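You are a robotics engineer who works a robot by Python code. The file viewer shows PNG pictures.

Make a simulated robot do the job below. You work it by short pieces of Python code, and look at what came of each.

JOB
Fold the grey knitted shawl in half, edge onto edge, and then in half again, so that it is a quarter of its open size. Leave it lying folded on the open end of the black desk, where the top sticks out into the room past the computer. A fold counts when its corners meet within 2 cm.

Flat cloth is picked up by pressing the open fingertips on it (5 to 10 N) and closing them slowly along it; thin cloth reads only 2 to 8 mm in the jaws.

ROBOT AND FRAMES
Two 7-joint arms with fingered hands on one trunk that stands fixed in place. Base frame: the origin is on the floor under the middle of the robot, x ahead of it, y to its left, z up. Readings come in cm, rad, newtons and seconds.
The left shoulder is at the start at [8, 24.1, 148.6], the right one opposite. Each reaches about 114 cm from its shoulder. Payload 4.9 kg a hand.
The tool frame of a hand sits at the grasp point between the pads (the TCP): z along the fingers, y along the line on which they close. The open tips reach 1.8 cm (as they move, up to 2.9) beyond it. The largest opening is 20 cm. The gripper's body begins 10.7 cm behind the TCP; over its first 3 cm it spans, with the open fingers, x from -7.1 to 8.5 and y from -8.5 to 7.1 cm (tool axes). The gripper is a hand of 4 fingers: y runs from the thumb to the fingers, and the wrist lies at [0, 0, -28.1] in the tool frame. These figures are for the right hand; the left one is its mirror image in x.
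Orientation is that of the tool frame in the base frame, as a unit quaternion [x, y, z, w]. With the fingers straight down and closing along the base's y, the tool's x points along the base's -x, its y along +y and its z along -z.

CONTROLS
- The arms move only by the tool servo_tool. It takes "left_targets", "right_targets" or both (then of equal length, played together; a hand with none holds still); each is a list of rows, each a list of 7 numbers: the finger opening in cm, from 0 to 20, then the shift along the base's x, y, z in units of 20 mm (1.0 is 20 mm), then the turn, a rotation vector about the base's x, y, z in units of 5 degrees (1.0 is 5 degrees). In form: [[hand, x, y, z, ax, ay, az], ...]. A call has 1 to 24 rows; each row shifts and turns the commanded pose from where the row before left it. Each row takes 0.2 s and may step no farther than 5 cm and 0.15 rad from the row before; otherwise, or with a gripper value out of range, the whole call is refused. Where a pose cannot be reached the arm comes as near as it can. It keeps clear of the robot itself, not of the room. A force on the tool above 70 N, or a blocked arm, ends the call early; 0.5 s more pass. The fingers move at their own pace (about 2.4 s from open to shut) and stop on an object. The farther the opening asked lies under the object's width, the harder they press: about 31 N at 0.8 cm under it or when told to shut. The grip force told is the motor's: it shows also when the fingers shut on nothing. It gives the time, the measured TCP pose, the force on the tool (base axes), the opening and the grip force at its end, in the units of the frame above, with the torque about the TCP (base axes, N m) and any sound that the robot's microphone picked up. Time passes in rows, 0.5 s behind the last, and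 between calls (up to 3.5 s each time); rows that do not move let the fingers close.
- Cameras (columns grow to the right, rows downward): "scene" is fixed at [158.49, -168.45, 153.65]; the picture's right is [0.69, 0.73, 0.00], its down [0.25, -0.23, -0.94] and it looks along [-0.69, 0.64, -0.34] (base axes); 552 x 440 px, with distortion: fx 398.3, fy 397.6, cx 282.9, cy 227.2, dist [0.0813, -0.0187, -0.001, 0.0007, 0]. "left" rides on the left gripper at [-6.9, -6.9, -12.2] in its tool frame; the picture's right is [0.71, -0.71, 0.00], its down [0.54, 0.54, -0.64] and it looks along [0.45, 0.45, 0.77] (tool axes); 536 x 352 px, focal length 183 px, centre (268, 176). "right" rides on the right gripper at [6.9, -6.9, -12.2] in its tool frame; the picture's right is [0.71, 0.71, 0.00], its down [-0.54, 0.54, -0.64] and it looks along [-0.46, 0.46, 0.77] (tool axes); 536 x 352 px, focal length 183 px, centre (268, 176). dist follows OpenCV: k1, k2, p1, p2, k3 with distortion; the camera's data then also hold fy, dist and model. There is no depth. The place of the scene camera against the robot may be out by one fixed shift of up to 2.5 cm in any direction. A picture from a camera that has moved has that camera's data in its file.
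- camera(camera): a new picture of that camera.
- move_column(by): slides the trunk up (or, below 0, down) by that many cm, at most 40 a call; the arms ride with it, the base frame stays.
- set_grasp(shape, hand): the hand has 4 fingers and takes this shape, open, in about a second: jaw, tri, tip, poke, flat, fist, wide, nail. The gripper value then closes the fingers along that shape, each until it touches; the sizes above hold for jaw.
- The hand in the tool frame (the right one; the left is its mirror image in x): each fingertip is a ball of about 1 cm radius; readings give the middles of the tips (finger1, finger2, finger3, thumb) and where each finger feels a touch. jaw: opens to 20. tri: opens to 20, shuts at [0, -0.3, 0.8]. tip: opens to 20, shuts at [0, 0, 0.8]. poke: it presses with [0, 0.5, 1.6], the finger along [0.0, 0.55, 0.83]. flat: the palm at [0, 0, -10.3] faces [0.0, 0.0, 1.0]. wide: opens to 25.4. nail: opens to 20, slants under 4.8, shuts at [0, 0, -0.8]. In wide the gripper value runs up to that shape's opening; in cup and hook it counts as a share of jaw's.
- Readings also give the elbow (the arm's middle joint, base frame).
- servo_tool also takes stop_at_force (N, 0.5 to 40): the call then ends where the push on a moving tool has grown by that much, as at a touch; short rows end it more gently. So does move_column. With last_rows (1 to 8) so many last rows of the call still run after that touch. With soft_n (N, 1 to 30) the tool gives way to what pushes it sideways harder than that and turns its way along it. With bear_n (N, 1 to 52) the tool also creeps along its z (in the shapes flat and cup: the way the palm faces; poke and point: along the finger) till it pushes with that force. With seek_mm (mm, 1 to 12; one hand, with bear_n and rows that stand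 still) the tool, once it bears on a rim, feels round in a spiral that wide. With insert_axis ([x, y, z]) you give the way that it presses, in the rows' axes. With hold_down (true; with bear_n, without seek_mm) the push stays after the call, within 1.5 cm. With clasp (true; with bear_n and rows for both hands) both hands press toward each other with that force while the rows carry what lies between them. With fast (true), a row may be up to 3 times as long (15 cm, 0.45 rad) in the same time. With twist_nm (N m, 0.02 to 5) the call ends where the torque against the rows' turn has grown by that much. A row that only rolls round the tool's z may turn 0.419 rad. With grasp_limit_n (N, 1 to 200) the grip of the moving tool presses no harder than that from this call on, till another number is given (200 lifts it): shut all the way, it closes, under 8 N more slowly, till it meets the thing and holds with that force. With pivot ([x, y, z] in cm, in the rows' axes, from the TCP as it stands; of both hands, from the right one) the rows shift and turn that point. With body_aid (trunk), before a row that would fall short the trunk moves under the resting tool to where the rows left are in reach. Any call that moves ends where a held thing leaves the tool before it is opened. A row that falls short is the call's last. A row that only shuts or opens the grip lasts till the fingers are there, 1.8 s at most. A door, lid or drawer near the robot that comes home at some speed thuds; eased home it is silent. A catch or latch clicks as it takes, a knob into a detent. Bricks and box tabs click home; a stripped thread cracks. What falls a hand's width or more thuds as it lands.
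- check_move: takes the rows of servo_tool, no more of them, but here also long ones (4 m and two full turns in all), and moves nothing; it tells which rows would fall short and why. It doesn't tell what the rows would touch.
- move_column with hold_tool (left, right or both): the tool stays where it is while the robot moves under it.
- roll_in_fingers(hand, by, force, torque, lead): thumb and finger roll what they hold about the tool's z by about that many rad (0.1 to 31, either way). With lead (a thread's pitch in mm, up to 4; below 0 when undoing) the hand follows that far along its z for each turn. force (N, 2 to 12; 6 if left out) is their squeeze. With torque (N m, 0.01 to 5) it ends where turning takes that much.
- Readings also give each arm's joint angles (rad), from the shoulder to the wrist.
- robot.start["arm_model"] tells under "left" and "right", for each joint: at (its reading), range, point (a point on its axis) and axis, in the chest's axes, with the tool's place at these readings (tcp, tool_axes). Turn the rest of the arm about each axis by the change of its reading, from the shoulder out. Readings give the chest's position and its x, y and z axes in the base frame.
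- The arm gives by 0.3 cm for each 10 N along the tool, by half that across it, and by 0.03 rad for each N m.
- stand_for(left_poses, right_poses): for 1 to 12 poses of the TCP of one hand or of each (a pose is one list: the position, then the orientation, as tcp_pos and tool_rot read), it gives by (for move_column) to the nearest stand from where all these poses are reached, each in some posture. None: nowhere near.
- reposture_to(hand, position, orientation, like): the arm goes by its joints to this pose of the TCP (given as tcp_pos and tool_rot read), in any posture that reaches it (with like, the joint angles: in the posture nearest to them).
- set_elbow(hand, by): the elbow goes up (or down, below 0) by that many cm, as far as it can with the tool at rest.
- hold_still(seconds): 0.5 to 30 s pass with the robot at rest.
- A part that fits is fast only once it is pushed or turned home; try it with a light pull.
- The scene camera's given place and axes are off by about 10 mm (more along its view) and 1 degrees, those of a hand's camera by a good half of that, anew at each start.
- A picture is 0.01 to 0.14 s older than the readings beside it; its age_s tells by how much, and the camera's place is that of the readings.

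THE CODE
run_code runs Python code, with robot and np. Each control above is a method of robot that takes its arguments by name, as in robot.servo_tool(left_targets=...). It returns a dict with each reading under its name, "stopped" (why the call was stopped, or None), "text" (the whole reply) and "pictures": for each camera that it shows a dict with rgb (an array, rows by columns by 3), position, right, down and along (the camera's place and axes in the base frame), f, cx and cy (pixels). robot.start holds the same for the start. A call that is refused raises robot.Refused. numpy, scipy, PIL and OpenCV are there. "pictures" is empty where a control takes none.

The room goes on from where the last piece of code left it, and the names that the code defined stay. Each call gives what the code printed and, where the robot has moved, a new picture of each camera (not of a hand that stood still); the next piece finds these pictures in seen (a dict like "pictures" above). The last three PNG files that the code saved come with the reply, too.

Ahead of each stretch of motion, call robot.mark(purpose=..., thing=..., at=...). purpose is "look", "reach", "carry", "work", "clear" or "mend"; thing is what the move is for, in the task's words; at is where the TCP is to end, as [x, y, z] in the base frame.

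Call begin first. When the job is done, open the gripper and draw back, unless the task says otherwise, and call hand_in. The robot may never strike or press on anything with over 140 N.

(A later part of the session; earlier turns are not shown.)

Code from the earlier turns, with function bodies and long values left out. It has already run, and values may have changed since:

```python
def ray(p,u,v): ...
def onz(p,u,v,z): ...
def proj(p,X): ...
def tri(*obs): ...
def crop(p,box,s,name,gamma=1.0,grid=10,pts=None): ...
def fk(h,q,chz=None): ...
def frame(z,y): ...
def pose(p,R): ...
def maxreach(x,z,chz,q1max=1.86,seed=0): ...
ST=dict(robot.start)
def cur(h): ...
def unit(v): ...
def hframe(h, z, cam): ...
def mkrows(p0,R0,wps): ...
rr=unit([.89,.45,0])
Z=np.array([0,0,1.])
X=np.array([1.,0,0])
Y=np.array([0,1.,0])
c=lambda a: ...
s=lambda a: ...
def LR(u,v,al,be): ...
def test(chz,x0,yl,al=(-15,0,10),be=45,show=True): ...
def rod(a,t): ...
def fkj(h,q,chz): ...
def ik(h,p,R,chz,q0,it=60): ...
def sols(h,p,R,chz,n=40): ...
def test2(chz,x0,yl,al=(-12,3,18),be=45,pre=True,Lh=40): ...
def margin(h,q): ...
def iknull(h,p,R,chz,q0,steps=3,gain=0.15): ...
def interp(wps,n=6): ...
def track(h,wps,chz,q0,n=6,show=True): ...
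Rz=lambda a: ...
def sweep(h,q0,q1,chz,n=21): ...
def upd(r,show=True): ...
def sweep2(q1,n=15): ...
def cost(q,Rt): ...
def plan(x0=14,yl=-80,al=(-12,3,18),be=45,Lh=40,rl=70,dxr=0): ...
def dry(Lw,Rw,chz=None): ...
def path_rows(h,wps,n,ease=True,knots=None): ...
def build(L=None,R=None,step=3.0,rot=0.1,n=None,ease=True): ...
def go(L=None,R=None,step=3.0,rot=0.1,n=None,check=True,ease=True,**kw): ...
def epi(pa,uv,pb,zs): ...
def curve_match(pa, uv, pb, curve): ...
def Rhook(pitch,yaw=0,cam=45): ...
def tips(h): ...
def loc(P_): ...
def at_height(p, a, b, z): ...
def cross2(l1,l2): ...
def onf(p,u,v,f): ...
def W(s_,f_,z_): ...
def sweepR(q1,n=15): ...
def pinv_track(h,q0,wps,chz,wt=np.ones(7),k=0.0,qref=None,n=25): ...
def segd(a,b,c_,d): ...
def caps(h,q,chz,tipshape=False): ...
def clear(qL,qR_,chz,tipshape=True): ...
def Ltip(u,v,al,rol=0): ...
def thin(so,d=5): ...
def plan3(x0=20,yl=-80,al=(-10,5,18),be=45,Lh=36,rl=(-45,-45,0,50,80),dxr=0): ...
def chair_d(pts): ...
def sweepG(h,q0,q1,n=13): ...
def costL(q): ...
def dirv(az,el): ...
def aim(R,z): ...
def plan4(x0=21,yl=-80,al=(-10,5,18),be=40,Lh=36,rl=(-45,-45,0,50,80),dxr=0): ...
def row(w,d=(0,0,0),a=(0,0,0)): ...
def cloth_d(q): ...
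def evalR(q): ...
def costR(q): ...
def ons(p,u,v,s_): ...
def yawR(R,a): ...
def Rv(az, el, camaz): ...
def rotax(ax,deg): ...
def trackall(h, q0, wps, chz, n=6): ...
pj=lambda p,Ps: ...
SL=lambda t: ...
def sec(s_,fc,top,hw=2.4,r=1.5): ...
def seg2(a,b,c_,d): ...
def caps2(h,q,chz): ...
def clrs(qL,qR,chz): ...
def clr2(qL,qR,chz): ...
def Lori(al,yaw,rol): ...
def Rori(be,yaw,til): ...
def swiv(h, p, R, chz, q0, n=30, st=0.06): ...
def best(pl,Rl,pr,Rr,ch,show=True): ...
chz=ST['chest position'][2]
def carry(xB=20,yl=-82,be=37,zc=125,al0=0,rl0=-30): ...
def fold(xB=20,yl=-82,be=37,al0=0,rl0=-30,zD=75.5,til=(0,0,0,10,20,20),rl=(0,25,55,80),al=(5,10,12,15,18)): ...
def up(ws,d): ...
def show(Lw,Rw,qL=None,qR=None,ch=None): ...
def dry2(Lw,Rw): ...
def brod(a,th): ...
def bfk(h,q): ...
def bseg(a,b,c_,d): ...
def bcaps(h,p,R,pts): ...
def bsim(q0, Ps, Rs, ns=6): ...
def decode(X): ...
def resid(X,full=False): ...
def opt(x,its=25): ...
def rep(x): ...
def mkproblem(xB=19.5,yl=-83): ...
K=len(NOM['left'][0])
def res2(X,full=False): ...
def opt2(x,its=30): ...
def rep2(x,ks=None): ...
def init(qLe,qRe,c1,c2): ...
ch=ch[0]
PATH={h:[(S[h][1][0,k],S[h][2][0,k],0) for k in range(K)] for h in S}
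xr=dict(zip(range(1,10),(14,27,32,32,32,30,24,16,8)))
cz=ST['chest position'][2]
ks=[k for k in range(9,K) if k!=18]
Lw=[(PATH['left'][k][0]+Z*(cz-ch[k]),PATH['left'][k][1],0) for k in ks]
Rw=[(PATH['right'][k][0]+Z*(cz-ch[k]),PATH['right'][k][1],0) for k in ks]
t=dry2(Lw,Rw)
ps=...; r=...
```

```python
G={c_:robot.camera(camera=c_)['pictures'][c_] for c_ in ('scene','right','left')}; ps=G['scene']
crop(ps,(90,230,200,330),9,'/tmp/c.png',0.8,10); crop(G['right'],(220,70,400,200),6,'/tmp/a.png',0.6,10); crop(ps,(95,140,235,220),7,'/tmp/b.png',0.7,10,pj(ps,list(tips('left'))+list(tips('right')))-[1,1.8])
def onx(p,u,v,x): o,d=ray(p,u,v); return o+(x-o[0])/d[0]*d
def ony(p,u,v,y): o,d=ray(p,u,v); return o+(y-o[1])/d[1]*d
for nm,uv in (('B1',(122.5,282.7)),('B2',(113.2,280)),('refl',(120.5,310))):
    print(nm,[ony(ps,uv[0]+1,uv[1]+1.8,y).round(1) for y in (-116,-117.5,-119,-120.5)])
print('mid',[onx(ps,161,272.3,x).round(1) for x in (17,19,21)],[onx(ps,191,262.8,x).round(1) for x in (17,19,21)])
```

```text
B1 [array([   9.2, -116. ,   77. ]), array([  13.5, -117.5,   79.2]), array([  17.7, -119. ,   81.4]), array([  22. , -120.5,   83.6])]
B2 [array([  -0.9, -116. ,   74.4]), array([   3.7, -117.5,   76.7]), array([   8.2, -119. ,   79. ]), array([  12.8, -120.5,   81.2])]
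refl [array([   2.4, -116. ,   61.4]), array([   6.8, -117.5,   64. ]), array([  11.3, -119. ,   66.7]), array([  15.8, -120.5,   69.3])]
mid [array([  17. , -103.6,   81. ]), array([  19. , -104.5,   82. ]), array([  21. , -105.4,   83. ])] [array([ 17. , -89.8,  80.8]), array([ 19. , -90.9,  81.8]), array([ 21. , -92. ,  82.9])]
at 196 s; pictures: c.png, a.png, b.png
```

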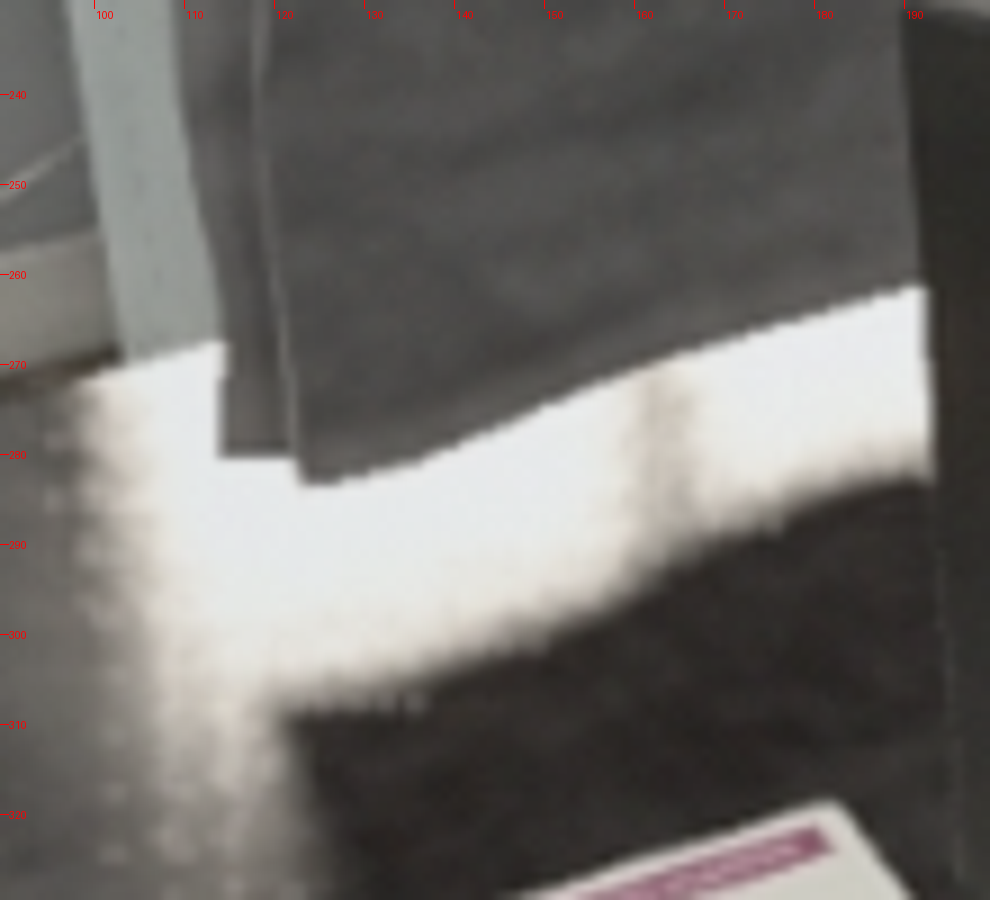

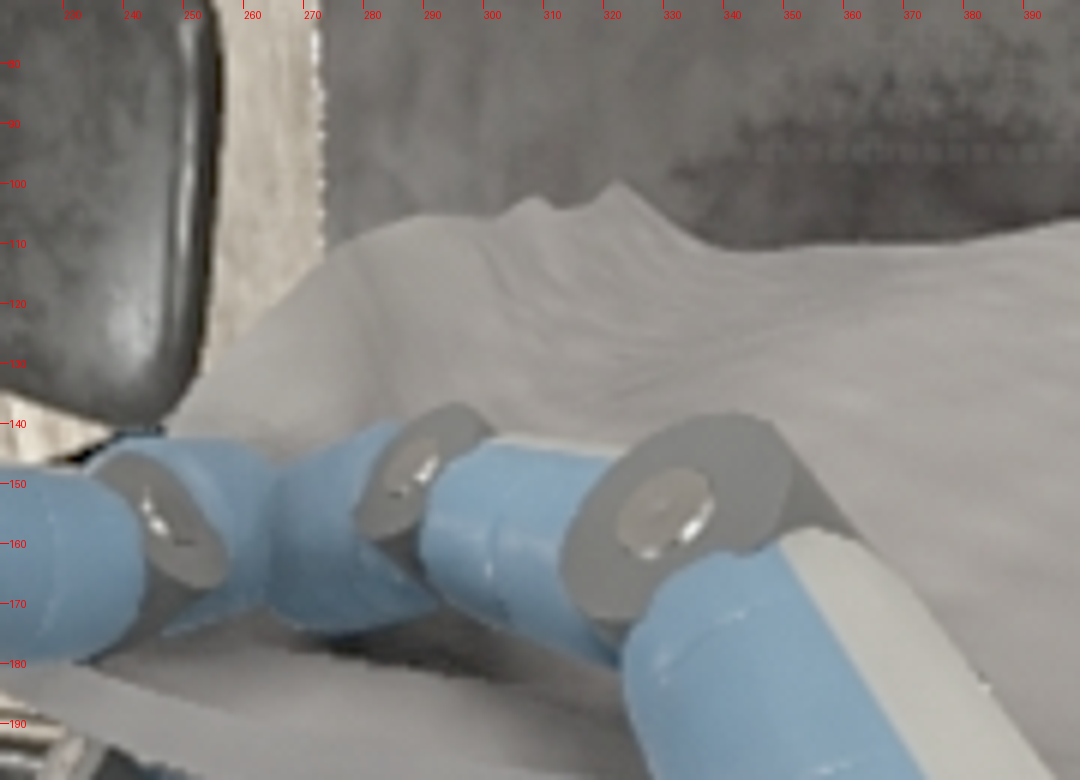

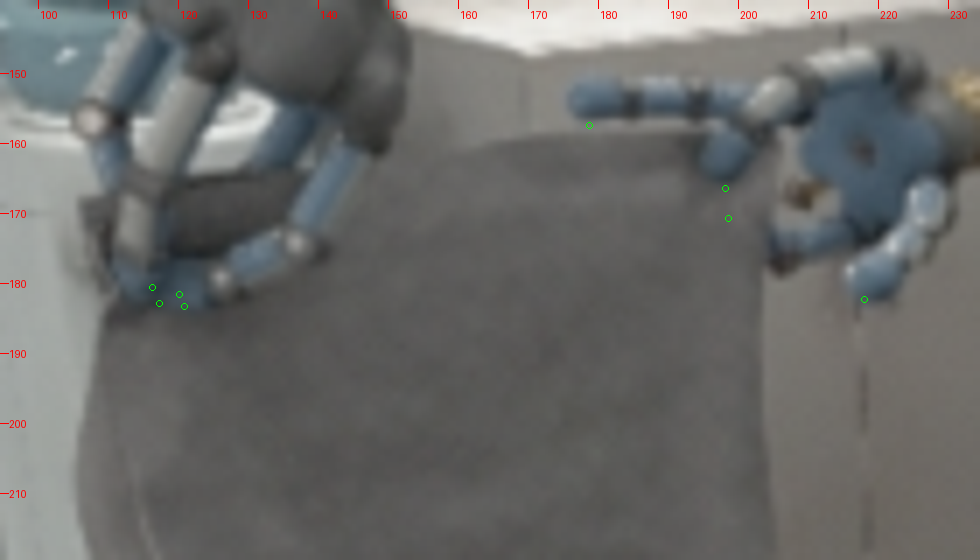

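```python
off=np.array([1.0,4.3])
x,e=tri((G['right'],322,99.7),(ps,113.5+off[0],280.3+off[1])); print('B2',x.round(1),np.round(e,2))
x,e=tri((G['left'],447,118),(ps,182+off[0],318.7+off[1])); print('paper',x.round(1),np.round(e,2))
for z in (74,75,76): print(z,'far edge',onz(G['right'],272.5,70,z).round(1),onz(G['right'],272,10,z).round(1),'scene',onz(ps,46+off[0],288+off[1],z).round(1),onz(ps,186+off[0],247+off[1],z).round(1),onz(ps,182+off[0],318.7+off[1],z).round(1))
print([onz(G['right'],u,v,80.3).round(1) for u,v in ((322,99.7),(340,111),(380,110),(400,106),(450,108),(500,109))])
print([onz(ps,u+off[0],v+off[1],80.3).round(1) for u,v in ((122.7,283.3),(113.5,280.3),(135,281),(160,270),(191,261))])
crop(G['left'],(380,80,536,230),6,'/tmp/b.png',0.7,10); crop(G['right'],(260,0,536,352),3,'/tmp/a.png',0.6,20)
```

```text
B2 [  16.4 -121.4   81.7] [0.37 0.37]
paper [  53.9 -112.8   78.6] [1.92 1.92]
74 far edge [   8.5 -139.1   74. ] [  -5.8 -138.5   74. ] scene [ -11.1 -138.1   74. ] [ -9.6 -76.7  74. ] [  45.9 -110.8   74. ]
75 far edge [   8.5 -138.5   75. ] [  -5.5 -138.    75. ] scene [  -9.  -138.5   75. ] [ -7.5 -77.8  75. ] [  47.3 -111.5   75. ]
76 far edge [   8.6 -138.    76. ] [  -5.2 -137.5   76. ] scene [  -6.8 -138.8   76. ] [ -5.4 -79.   76. ] [  48.7 -112.3   76. ]
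[array([  16.6, -121.4,   80.3]), array([  19.4, -116.5,   80.3]), array([  19. , -107.7,   80.3]), array([  18.1, -104. ,   80.3]), array([ 18.4, -95.5,  80.3]), array([ 18.5, -88.5,  80.3])]
[array([  18.1, -119.2,   80.3]), array([  13.3, -120.7,   80.3]), array([  19.5, -115.1,   80.3]), array([  17.4, -103.8,   80.3]), array([ 18.6, -90.3,  80.3])]
at 196 s; pictures: b.png, a.png
```

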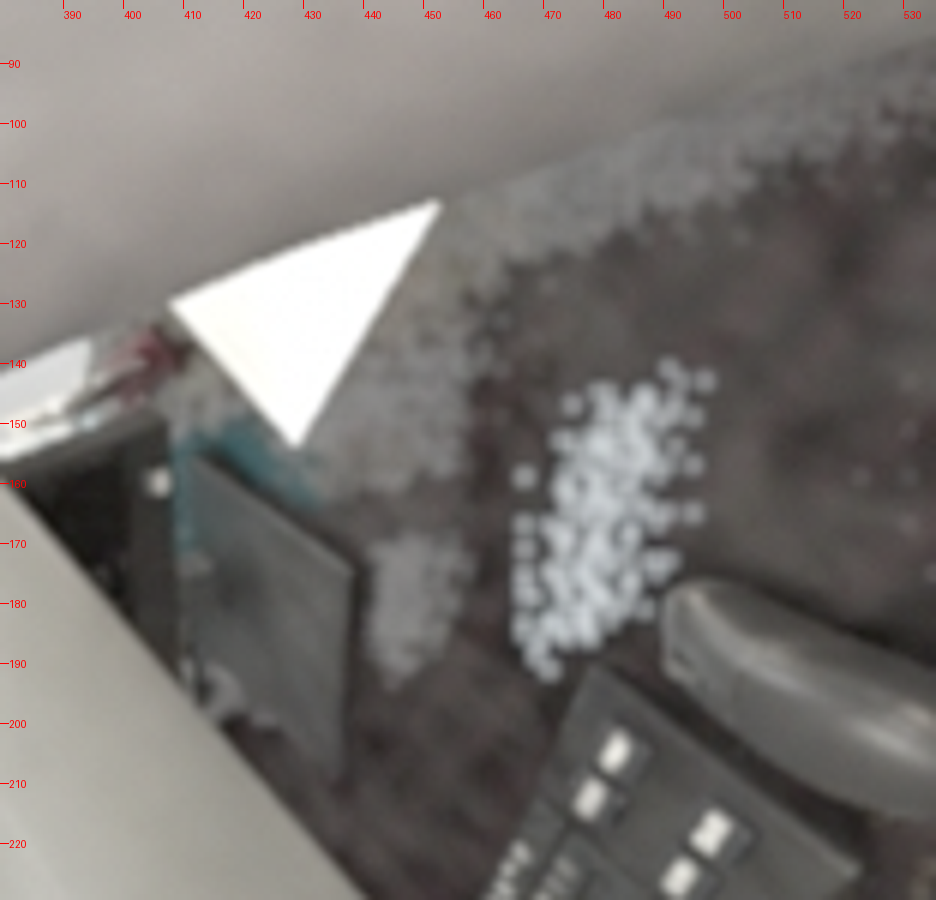

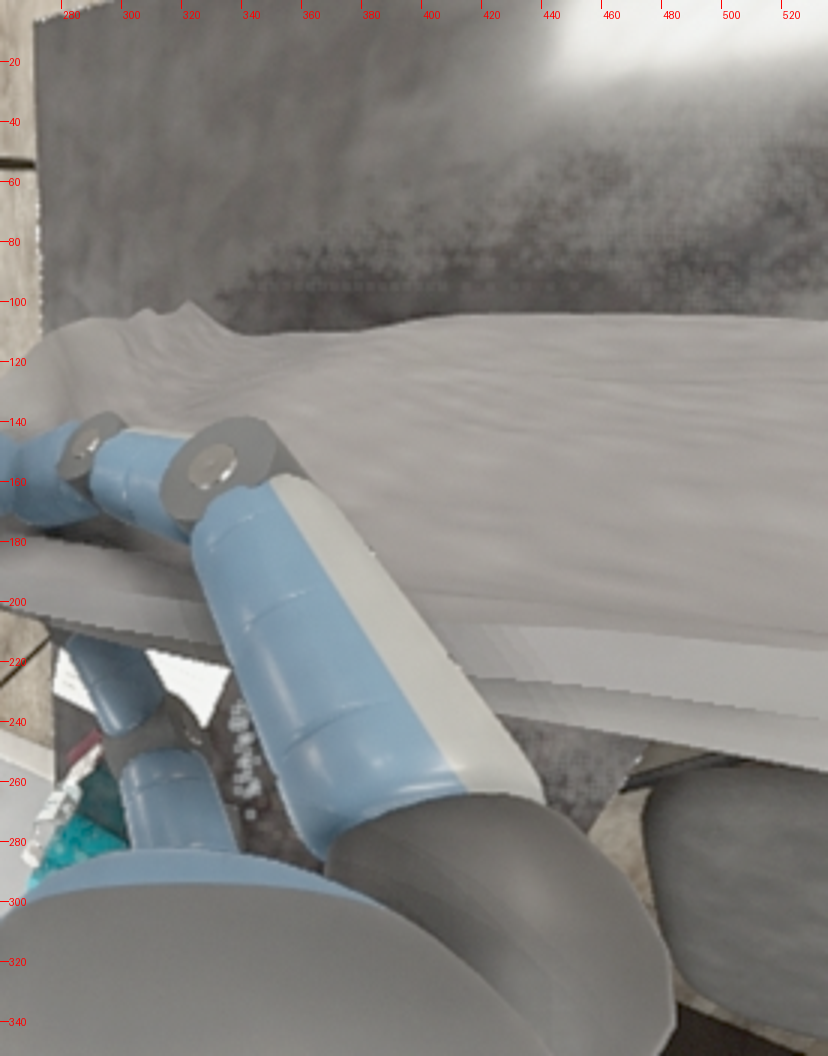

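```python
x,e=tri((G['right'],271,7),(ps,46+off[0],288+off[1])); print('desk corner',x.round(1),np.round(e,2))
x,e=tri((G['right'],327.7,242.3),(G['left'],428.5,154.5)); print('paper R-L',x.round(1),np.round(e,2))
x,e=tri((G['right'],327.7,242.3),(G['left'],428.5,154.5),(ps,216+off[0],364+off[1])); print('paper 3',x.round(1),np.round(e,2))
x,e=tri((G['right'],327.7,242.3),(ps,216+off[0],364+off[1])); print('paper R-S',x.round(1),np.round(e,2))
for z in (75,76): print('near edge',onz(G['right'],474,247,z).round(1),onz(G['right'],456,277,z).round(1))
print([onz(ps,u+off[0],v+off[1],81.6).round(1) for u,v in ((122.7,283.3),(113.5,280.3),(135,281),(160,270),(191,261))])
print(pj(ps,[cur('right')[0]]),pj(G['left'],[cur('right')[0]]))
```

```text
desk corner [  -6.3 -138.5   75.9] [0.59 0.59]
paper R-L [  72.1 -115.    76.6] [2.19 2.19]
paper 3 [  74.3 -115.9   74.8] [2.24 2.34 0.32]
paper R-S [  73.1 -115.8   73.3] [0.6 0.6]
near edge [ 54.6 -78.6  75. ] [ 67.3 -78.3  75. ]
near edge [ 53.9 -79.1  76. ] [ 66.3 -78.8  76. ]
[array([  20.6, -120.1,   81.6]), array([  15.9, -121.6,   81.6]), array([  22. , -116.1,   81.6]), array([  19.9, -105. ,   81.6]), array([ 21. , -91.6,  81.6])]
[[120.89 183.55]] [[247.84  59.29]]
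at 196 s; pictures: none, as the robot has not moved
```

```python
pL,RL=cur('left'); pR,RR=cur('right'); qL0=np.array(ST['left_joint angles']); qR0=np.array(ST['right_joint angles']); chz=ST['chest position'][2]
print('left x',RL[:,0].round(2),'right normal',(RR@unit([-1,1,0])).round(2), 'fingers',RR[:,2].round(2))
for xx in (19,21):
  for til in (0,12,24):
    Lw=[(np.array([xx,-83,118.5]),Lori(10,10,28),0)]; Rw=[(np.array([xx,-115.3,118.5]),Rori(37,0,til),0)]
    print(xx,til,dry2(Lw,Rw)[:150]); show(Lw,Rw)
```

```text
left x [ 0.93  0.18 -0.33] right normal [ 0.97 -0.16 -0.17] fingers [-0.22 -0.47 -0.86]
19 0 every row is in reach
[-1.8   1.12  0.76  0.93 -0.24 -0.49  0.64] [  2. -17. 116.] 0.0 | [ 1.87  2.08 -2.24  1.21  1.81 -0.74 -1.47] [ -1. -64. 152.] 0.0 (3.7, 'fore', 'sho')
19 12 every row is in reach
[-1.8   1.12  0.76  0.93 -0.24 -0.49  0.64] [  2. -17. 116.] 0.0 | [ 1.87  2.15 -2.41  1.23  2.23 -0.5  -1.64] [ -1. -62. 154.] 0.0 (3.7, 'fore', 'sho')
19 24 right hand would fall short: row 1 (row 1: the arm would meet the robot's body; short by 0.6 cm and 0.209 rad; another posture of the arm reaches the 
[-1.8   1.12  0.76  0.93 -0.24 -0.49  0.64] [  2. -17. 116.] 0.0 | [ 1.87  2.16 -2.52  1.22  2.77 -0.38 -2.  ] [ -1. -62. 155.] 0.6 (3.7, 'fore', 'sho')
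21 0 every row is in reach
[-1.76  1.12  0.74  0.92 -0.2  -0.49  0.62] [  3. -17. 116.] 0.0 | [ 1.87  2.04 -2.15  1.19  1.72 -0.81 -1.43] [ -1. -64. 150.] 0.0 (3.5, 'fore', 'sho')
21 12 every row is in reach
[-1.76  1.12  0.74  0.92 -0.2  -0.49  0.62] [  3. -17. 116.] 0.0 | [ 1.86  2.12 -2.35  1.22  2.13 -0.54 -1.56] [ -1. -63. 153.] 0.0 (3.5, 'fore', 'sho')
21 24 every row is in reach
[-1.76  1.12  0.74  0.92 -0.2  -0.49  0.62] [  3. -17. 116.] 0.0 | [ 1.87  2.16 -2.49  1.25  2.72 -0.36 -1.96] [ -1. -62. 155.] 0.0 (3.5, 'fore', 'sho')
at 201 s; pictures: scene
```

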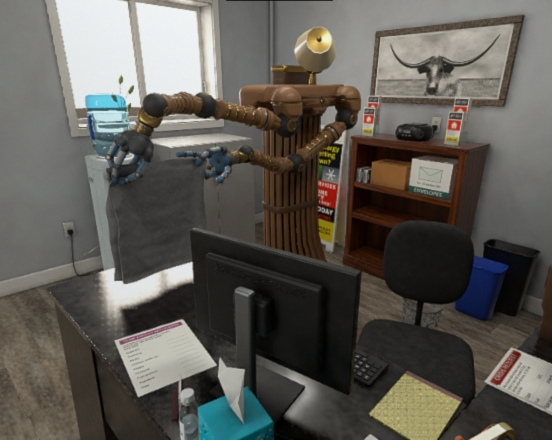

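```python
Lw=[(np.array([19.3,-83,118.3]),Lori(10,10,27),0)]; Rw=[(np.array([19.3,-115.3,118.3]),Rori(37,0,4),0)]
ks=[17,19,20,21,22,23,24]
t=dry2(Lw+[(PATH['left'][k][0]+Z*(chz-ch[k]),PATH['left'][k][1],0) for k in ks],Rw+[(PATH['right'][k][0]+Z*(chz-ch[k]),PATH['right'][k][1],0) for k in ks]); print(t)
if 'every row is in reach' in t:
    robot.mark(purpose='carry',thing='grey knitted shawl',at=[19.3,-115.3,118.3])
    r=go(L=Lw,R=Rw,n=9)
```

```text
every row is in reach
t 208.2 stopped None chest [0.13, -0.77, 132.43]
  left [19.5, -82.97, 118.29] F [-0.5, -1.1, -0.4] w 1.87 g 31.7 q [-1.733, 1.054, 0.569, 0.972, -0.208, -0.52, 0.798] elb [3.44, -16.01, 113.19]
  right [19.38, -115.29, 118.47] F [-0.5, 0.8, -0.5] w 2.45 g 31.0 q [1.866, 2.133, -2.318, 1.241, 1.943, -0.644, -1.491] elb [-0.28, -62.42, 153.64]
   left joints allow a turn about the tool's z of : [6.283, -0.349]
   right joints allow a turn about the tool's z of : [0.698, -1.396]
at 208 s; pictures: scene, right, left
```

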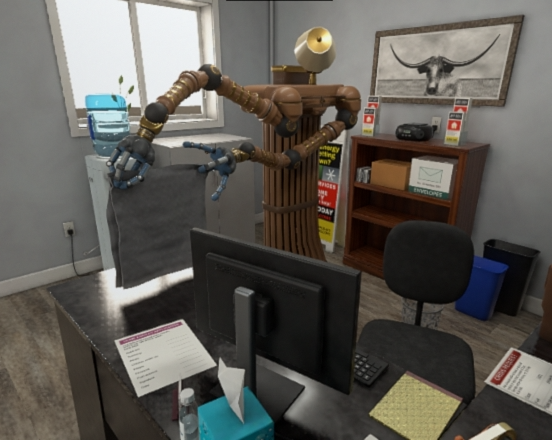

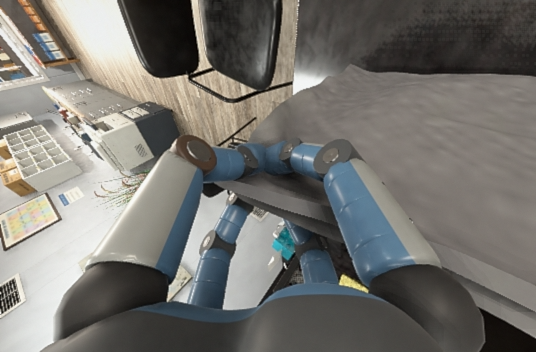

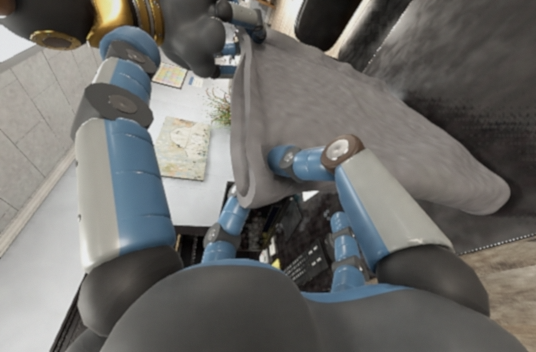

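```python
G2={c_:robot.camera(camera=c_)['pictures'][c_] for c_ in ('scene','right')}; ps=G2['scene']
crop(ps,(90,230,200,330),9,'/tmp/c.png',0.8,10); crop(G2['right'],(220,70,400,200),6,'/tmp/a.png',0.6,10); crop(ps,(80,130,240,300),6,'/tmp/b.png',0.7,10)
```

```text
at 212 s; pictures: c.png, a.png, b.png
```

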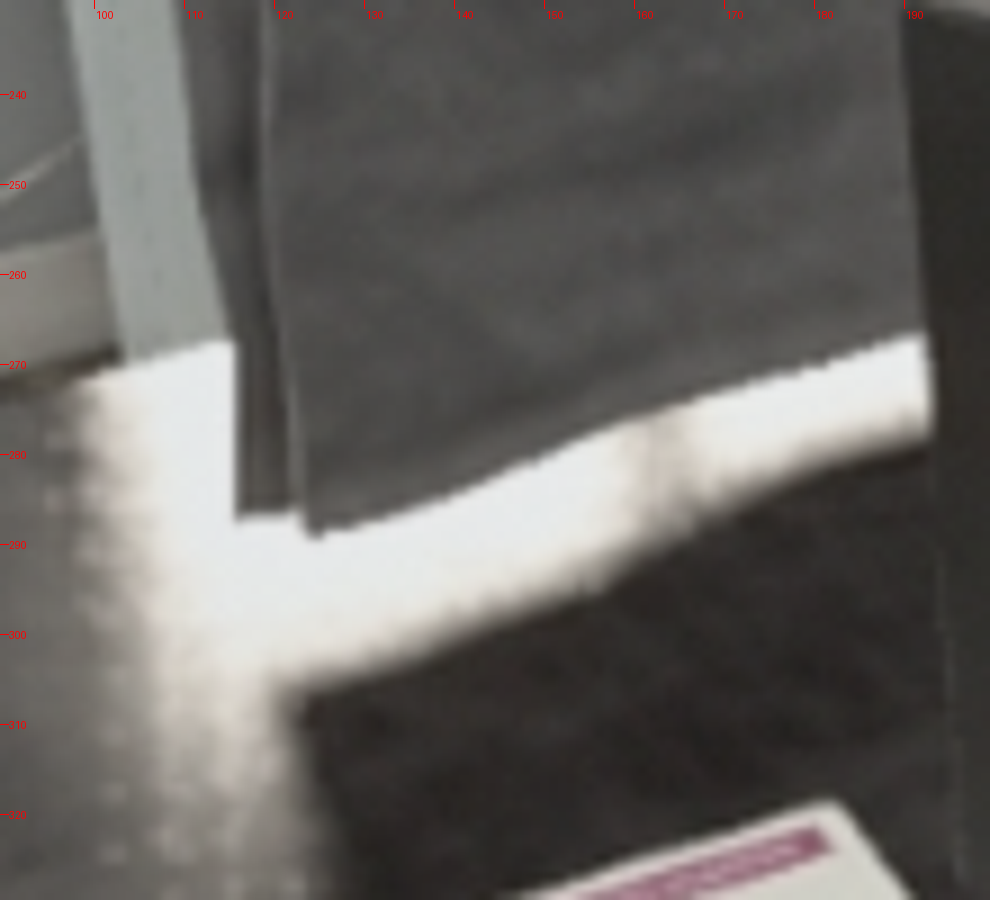

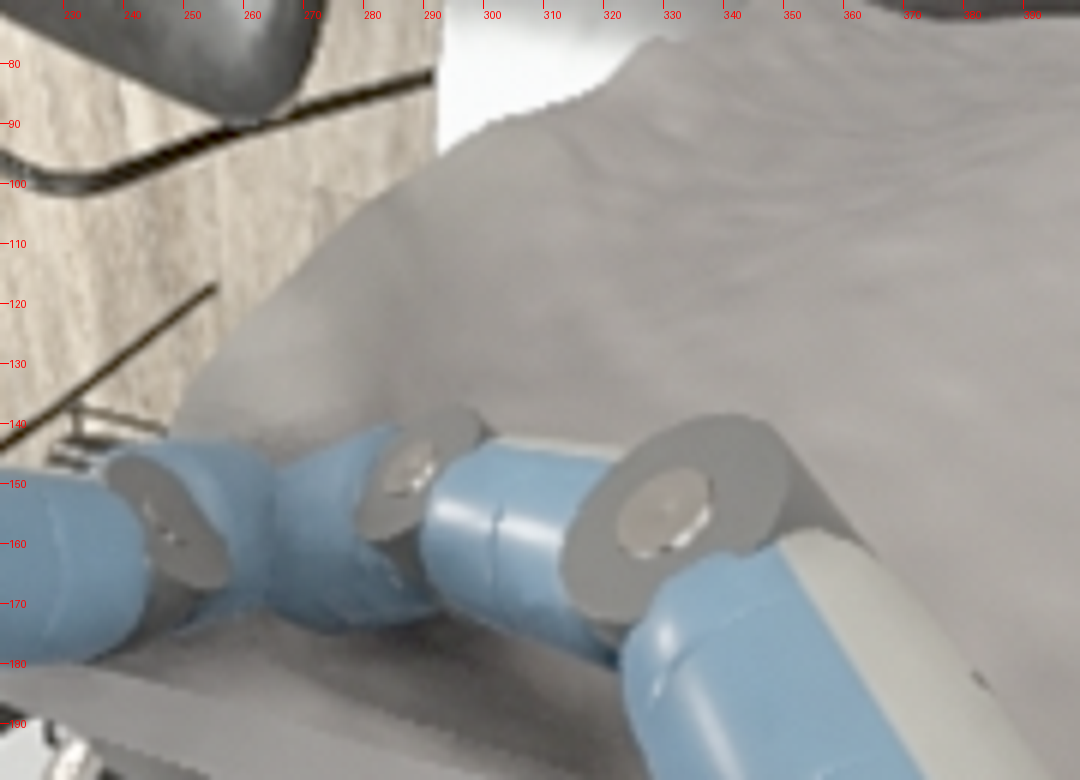

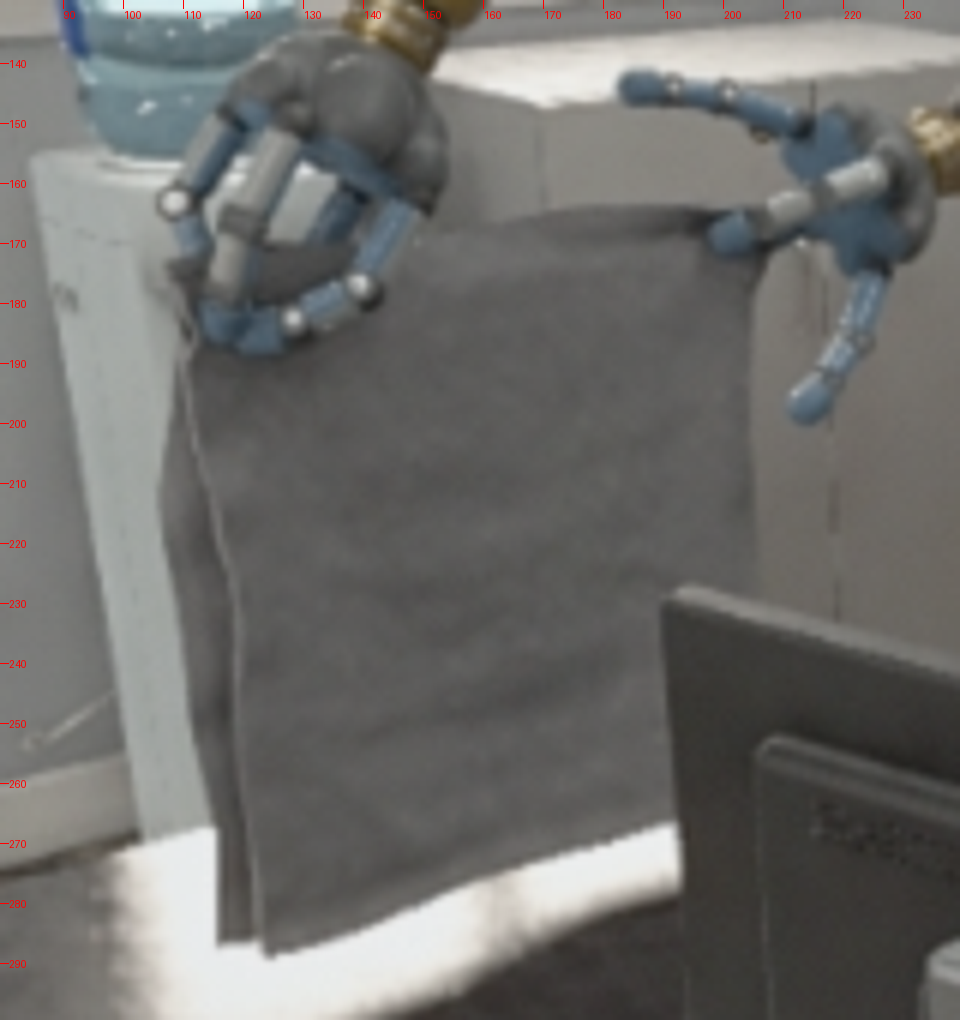

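```python
G2['left']=robot.camera(camera='left')['pictures']['left']
crop(G2['left'],(270,20,536,260),4,'/tmp/b.png',0.6,20); crop(G2['right'],(320,40,536,110),5,'/tmp/a.png',0.6,10)
acc=np.mean([robot.camera(camera='scene')['pictures']['scene']['rgb'].astype(float) for _ in range(3)],0); pa=dict(ps); pa['rgb']=acc.astype(np.uint8)
crop(pa,(105,255,150,312),18,'/tmp/c.png',0.6,5)
p0=np.array([19.5,-120,79.]); print([(pj(ps,[p0+d])-pj(ps,[p0])).round(2) for d in (X,Y,Z)])
```

```text
[array([[1.12, 0.95]]), array([[ 2.67, -0.91]]), array([[-0.34, -2.36]])]
at 216 s; pictures: b.png, a.png, c.png
```

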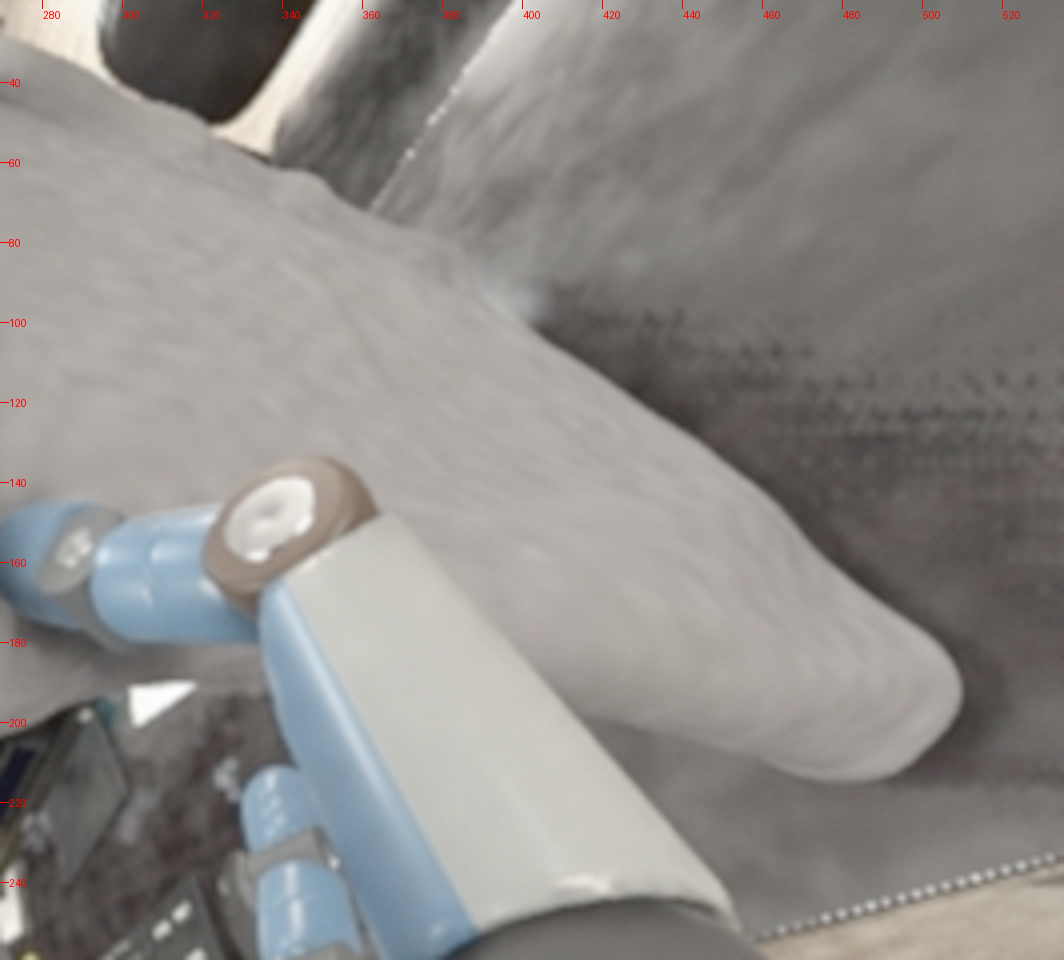

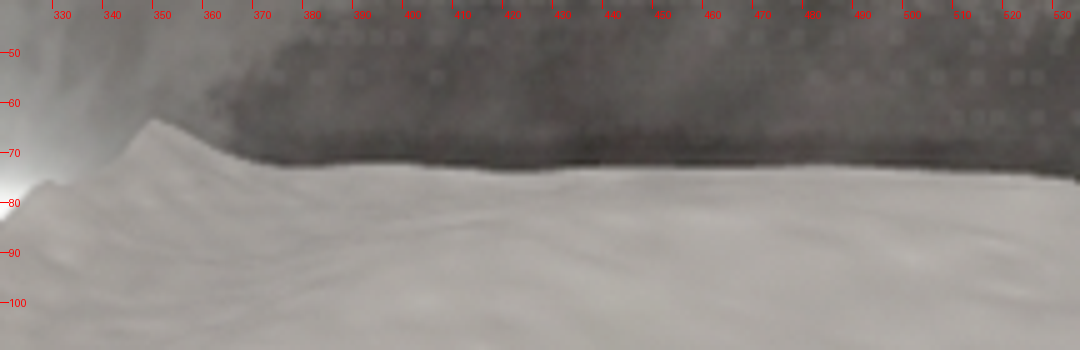

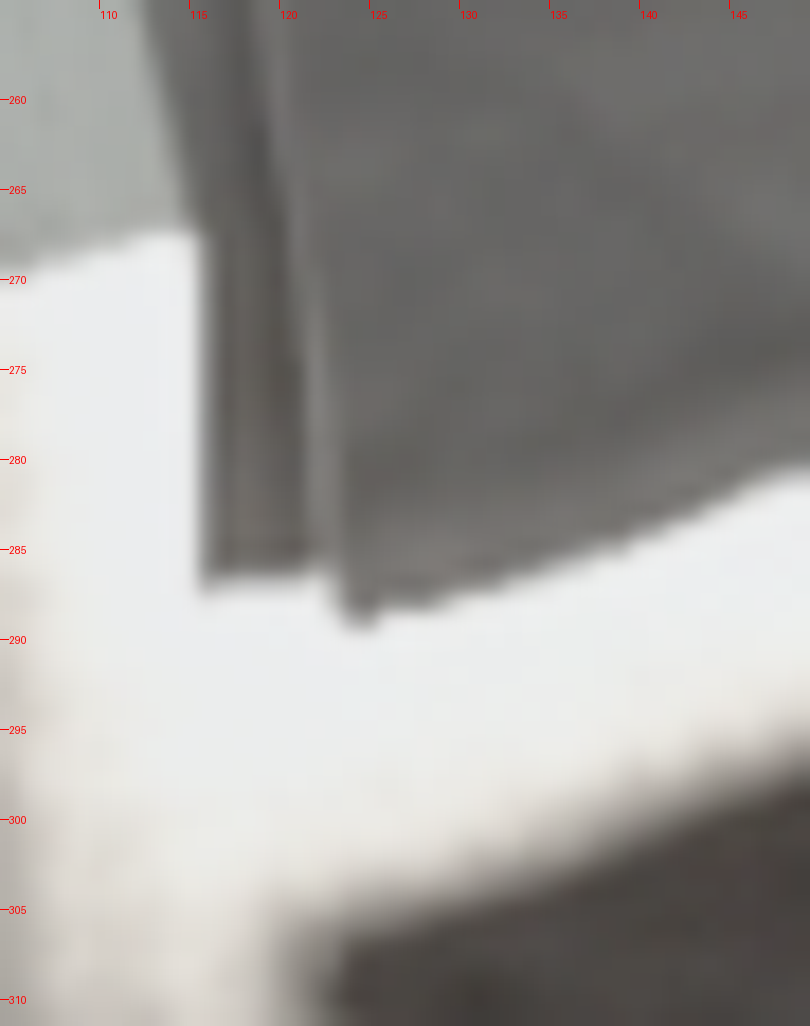

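```python
pL,RL=cur('left'); pR,RR=cur('right'); qL0=np.array(ST['left_joint angles']); qR0=np.array(ST['right_joint angles']); chz=ST['chest position'][2]
for yaw in (10,18):
  for til in (12,18):
    Lw=[(np.array([19.7,-83,118.3]),Lori(27,yaw,14),0),(np.array([20,-83,118.3]),Lori(28,yaw,-35),0)]; Rw=[(np.array([19.7,-115.3,118.3]),Rori(37,0,(4+til)/2),0),(np.array([20,-115.3,118.3]),Rori(37,0,til),0)]
    L2=[(np.array([26,-83,110]),Lori(28,yaw,-35),0),(np.array([28,-83,108]),Lori(26,yaw,20),0)]; R2_=[(np.array([26,-115.3,110]),Rori(37,0,til),0),(np.array([28,-115.3,108]),Rori(37,0,til/2),0)]
    ks=[17,19,20,21,22,23,24]
    print(yaw,til,dry2(Lw+L2+[(PATH['left'][k][0]+Z*(chz-ch[k]),PATH['left'][k][1],0) for k in ks],Rw+R2_+[(PATH['right'][k][0]+Z*(chz-ch[k]),PATH['right'][k][1],0) for k in ks])[:300]); show(Lw+L2,Rw+R2_)
print([(Lori(a,y_,r_)@[11.6,0,.65]).round(1) for a,y_,r_ in ((10,10,27),(27,10,14),(28,10,0),(28,18,0),(28,10,-35))])
print('Q',onz(G2['left'],495,212,79).round(1),onz(G2['left'],509,192,79).round(1),'edge',onz(G2['left'],460,253,75.5).round(1),onz(G2['left'],534,233.5,75.5).round(1))
```

```text
10 12 every row is in reach
[-1.71  1.26  0.69  0.77 -0.48 -0.79  1.1 ] [  4. -19. 122.] 0.0 | [ 1.87  2.12 -2.34  1.22  2.03 -0.59 -1.53] [ -1. -63. 153.] 0.0 (-2.4, 'fore', 'sho')
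[-1.76  1.33  0.92  0.75 -0.62 -0.76  1.86] [  3. -20. 124.] 0.0 | [ 1.87  2.13 -2.38  1.23  2.17 -0.52 -1.59] [ -1. -63. 154.] 0.0 (-4.0, 'fore', 'sho')
[-1.65  1.28  0.95  0.64 -0.52 -0.63  1.76] [  8. -20. 122.] 0.0 | [ 1.71  2.05 -2.53  1.21  2.08 -0.41 -1.41] [  4. -65. 150.] 0.0 (-1.0, 'fore', 'sho')
[-1.56  1.19  0.66  0.61 -0.3  -0.6   0.87] [ 11. -19. 119.] 0.0 | [ 1.63  2.02 -2.56  1.17  1.95 -0.48 -1.31] [  8. -66. 149.] 0.0 (2.4, 'up', 'sho')
10 18 right hand would fall short: row 2 (row 2: the arm would meet the robot's body; short by 0.2 cm and 0.14 rad; the last pose is in reach with the trunk moved by -10.0 cm; with body_aid the robot looks for a place from which the rows are in reach)
[-1.71  1.26  0.69  0.77 -0.48 -0.79  1.1 ] [  4. -19. 122.] 0.0 | [ 1.87  2.13 -2.38  1.23  2.15 -0.53 -1.59] [ -1. -63. 154.] 0.0 (-2.4, 'fore', 'sho')
[-1.76  1.33  0.92  0.75 -0.62 -0.76  1.86] [  3. -20. 124.] 0.0 | [ 1.87  2.15 -2.45  1.24  2.45 -0.42 -1.77] [ -1. -62. 154.] 0.0 (-4.0, 'fore', 'sho')
[-1.65  1.28  0.95  0.64 -0.52 -0.63  1.76] [  8. -20. 122.] 0.0 | [ 1.73  2.06 -2.57  1.23  2.31 -0.31 -1.56] [  4. -65. 151.] 0.0 (-1.0, 'fore', 'sho')
[-1.56  1.19  0.66  0.61 -0.3  -0.6   0.87] [ 11. -19. 119.] 0.0 | [ 1.65  2.03 -2.57  1.18  2.   -0.44 -1.33] [  7. -66. 149.] 0.0 (2.4, 'up', 'sho')
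18 12 every row is in reach
[-1.75  1.29  0.73  0.72 -0.75 -0.74  1.35] [  3. -20. 123.] 0.0 | [ 1.87  2.12 -2.34  1.22  2.03 -0.59 -1.53] [ -1. -63. 153.] 0.0 (-2.8, 'fore', 'sho')
[-1.78  1.35  0.92  0.7  -0.88 -0.71  2.14] [  2. -20. 125.] 0.0 | [ 1.87  2.13 -2.38  1.23  2.17 -0.52 -1.59] [ -1. -63. 154.] 0.0 (-3.9, 'fore', 'sho')
[-1.68  1.29  0.94  0.6  -0.81 -0.58  2.09] [  7. -20. 122.] 0.0 | [ 1.71  2.05 -2.53  1.21  2.08 -0.41 -1.41] [  4. -65. 150.] 0.0 (-1.6, 'fore', 'sho')
[-1.6   1.21  0.71  0.57 -0.63 -0.55  1.19] [  9. -19. 120.] 0.0 | [ 1.63  2.02 -2.56  1.17  1.95 -0.48 -1.31] [  8. -66. 149.] 0.0 (1.3, 'up', 'sho')
18 18 right hand would fall short: row 2 (row 2: the arm would meet the robot's body; short by 0.2 cm and 0.14 rad; the last pose is in reach with the trunk moved by -10.0 cm; with body_aid the robot looks for a place from which the rows are in reach)
[-1.75  1.29  0.73  0.72 -0.75 -0.74  1.35] [  3. -20. 123.] 0.0 | [ 1.87  2.13 -2.38  1.23  2.15 -0.53 -1.59] [ -1. -63. 154.] 0.0 (-2.8, 'fore', 'sho')
[-1.78  1.35  0.92  0.7  -0.88 -0.71  2.14] [  2. -20. 125.] 0.0 | [ 1.87  2.15 -2.45  1.24  2.45 -0.42 -1.77] [ -1. -62. 154.] 0.0 (-3.9, 'fore', 'sho')
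[-1.68  1.29  0.94  0.6  -0.81 -0.58  2.09] [  7. -20. 122.] 0.0 | [ 1.73  2.06 -2.57  1.23  2.31 -0.31 -1.56] [  4. -65. 151.] 0.0 (-1.6, 'fore', 'sho')
[-1.6   1.21  0.71  0.57 -0.63 -0.55  1.19] [  9. -19. 120.] 0.0 | [ 1.65  2.03 -2.57  1.18  2.   -0.44 -1.33] [  7. -66. 149.] 0.0 (1.3, 'up', 'sho')
[array([  5. ,   2.1, -10.3]), array([  2. ,   4.9, -10.3]), array([ -0.8,   4.8, -10.5]), array([ -1.5,   4.6, -10.5]), array([-7.2,  2.7, -8.7])]
Q [ 21.3 -82.5  79. ] [ 18.2 -84.3  79. ] edge [ 30.8 -78.8  75.5] [ 20.6 -78.8  75.5]
at 222 s; pictures: scene
```

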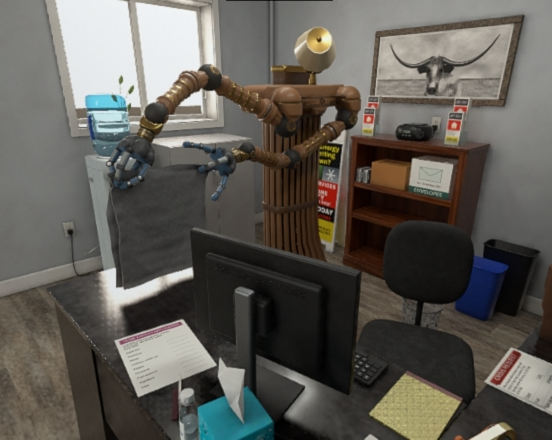

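```python
Lw=[(np.array([20.2,-82.5,118.2]),Lori(22,8,18),0),(np.array([20.5,-82.3,118.0]),Lori(23,8,-8),0),(np.array([20.5,-82.3,117.8]),Lori(19,8,-35),0)]
Rw=[(np.array([19.9,-114.8,118.0]),Rori(37,0,7),0),(np.array([20.2,-114.6,117.6]),Rori(37,0,10),0),(np.array([20.3,-114.6,117.2]),Rori(37,0,13),0)]
show(Lw,Rw)
robot.mark(purpose='carry',thing='grey knitted shawl',at=[20.3,-114.6,117.2])
r=go(L=Lw,R=Rw,n=13)
```

```text
[-1.71  1.18  0.65  0.88 -0.31 -0.75  0.93] [  4. -18. 118.] 0.0 | [ 1.87  2.12 -2.33  1.24  1.99 -0.59 -1.49] [ -1. -63. 153.] 0.0 (0.4, 'fore', 'sho')
[-1.76  1.22  0.8   0.88 -0.39 -0.75  1.3 ] [  3. -19. 120.] 0.0 | [ 1.87  2.13 -2.37  1.26  2.07 -0.53 -1.52] [ -1. -63. 154.] 0.0 (-0.6, 'fore', 'sho')
[-1.82  1.24  0.97  0.92 -0.37 -0.66  1.61] [  1. -18. 120.] 0.0 | [ 1.87  2.14 -2.4   1.27  2.18 -0.47 -1.57] [ -1. -63. 154.] 0.0 (0.0, 'fore', 'sho')
t 225.3 stopped None chest [0.14, -0.8, 132.46]
  left [20.46, -82.46, 117.8] F [-0.6, -1.1, -0.9] w 1.87 g 30.8 q [-1.724, 1.117, 0.62, 0.967, -0.243, -0.724, 1.838] elb [4.01, -17.7, 115.93]
  right [20.12, -114.82, 117.37] F [-0.1, 1.0, -0.8] w 2.46 g 30.4 q [1.864, 2.166, -2.393, 1.29, 2.087, -0.51, -1.513] elb [-0.51, -61.99, 154.71]
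   left joints allow a turn about the tool's z of : [6.283, -0.698]
   right joints allow a turn about the tool's z of : [0.0, -1.396]
at 225 s; pictures: scene, right, left
```

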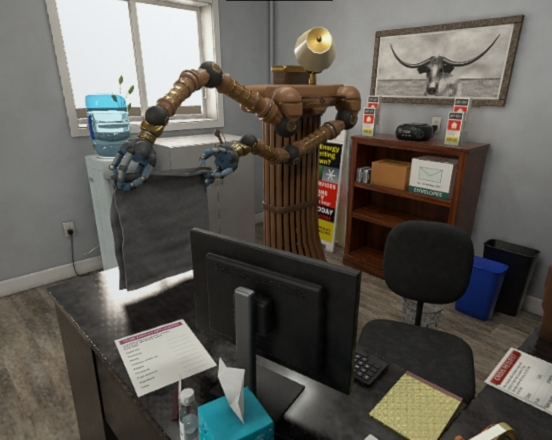

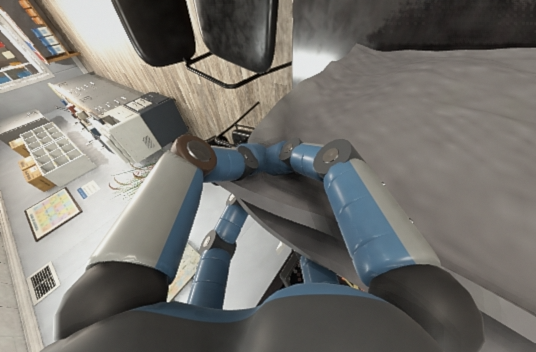

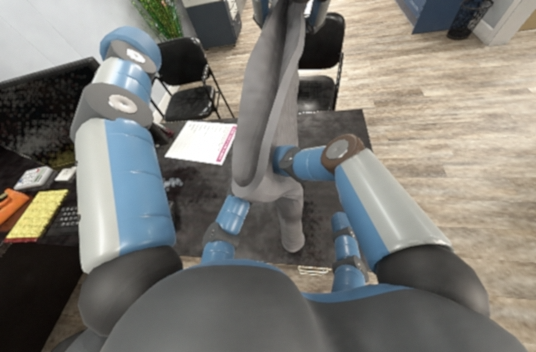

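```python
G3={c_:robot.camera(camera=c_)['pictures'][c_] for c_ in ('scene','right','left')}; ps=G3['scene']
crop(ps,(105,255,150,312),18,'/tmp/c.png',0.6,5); crop(G3['right'],(300,10,536,110),5,'/tmp/a.png',0.6,10); crop(ps,(80,130,240,310),6,'/tmp/b.png',0.7,10)
```

```text
at 229 s; pictures: c.png, a.png, b.png
```

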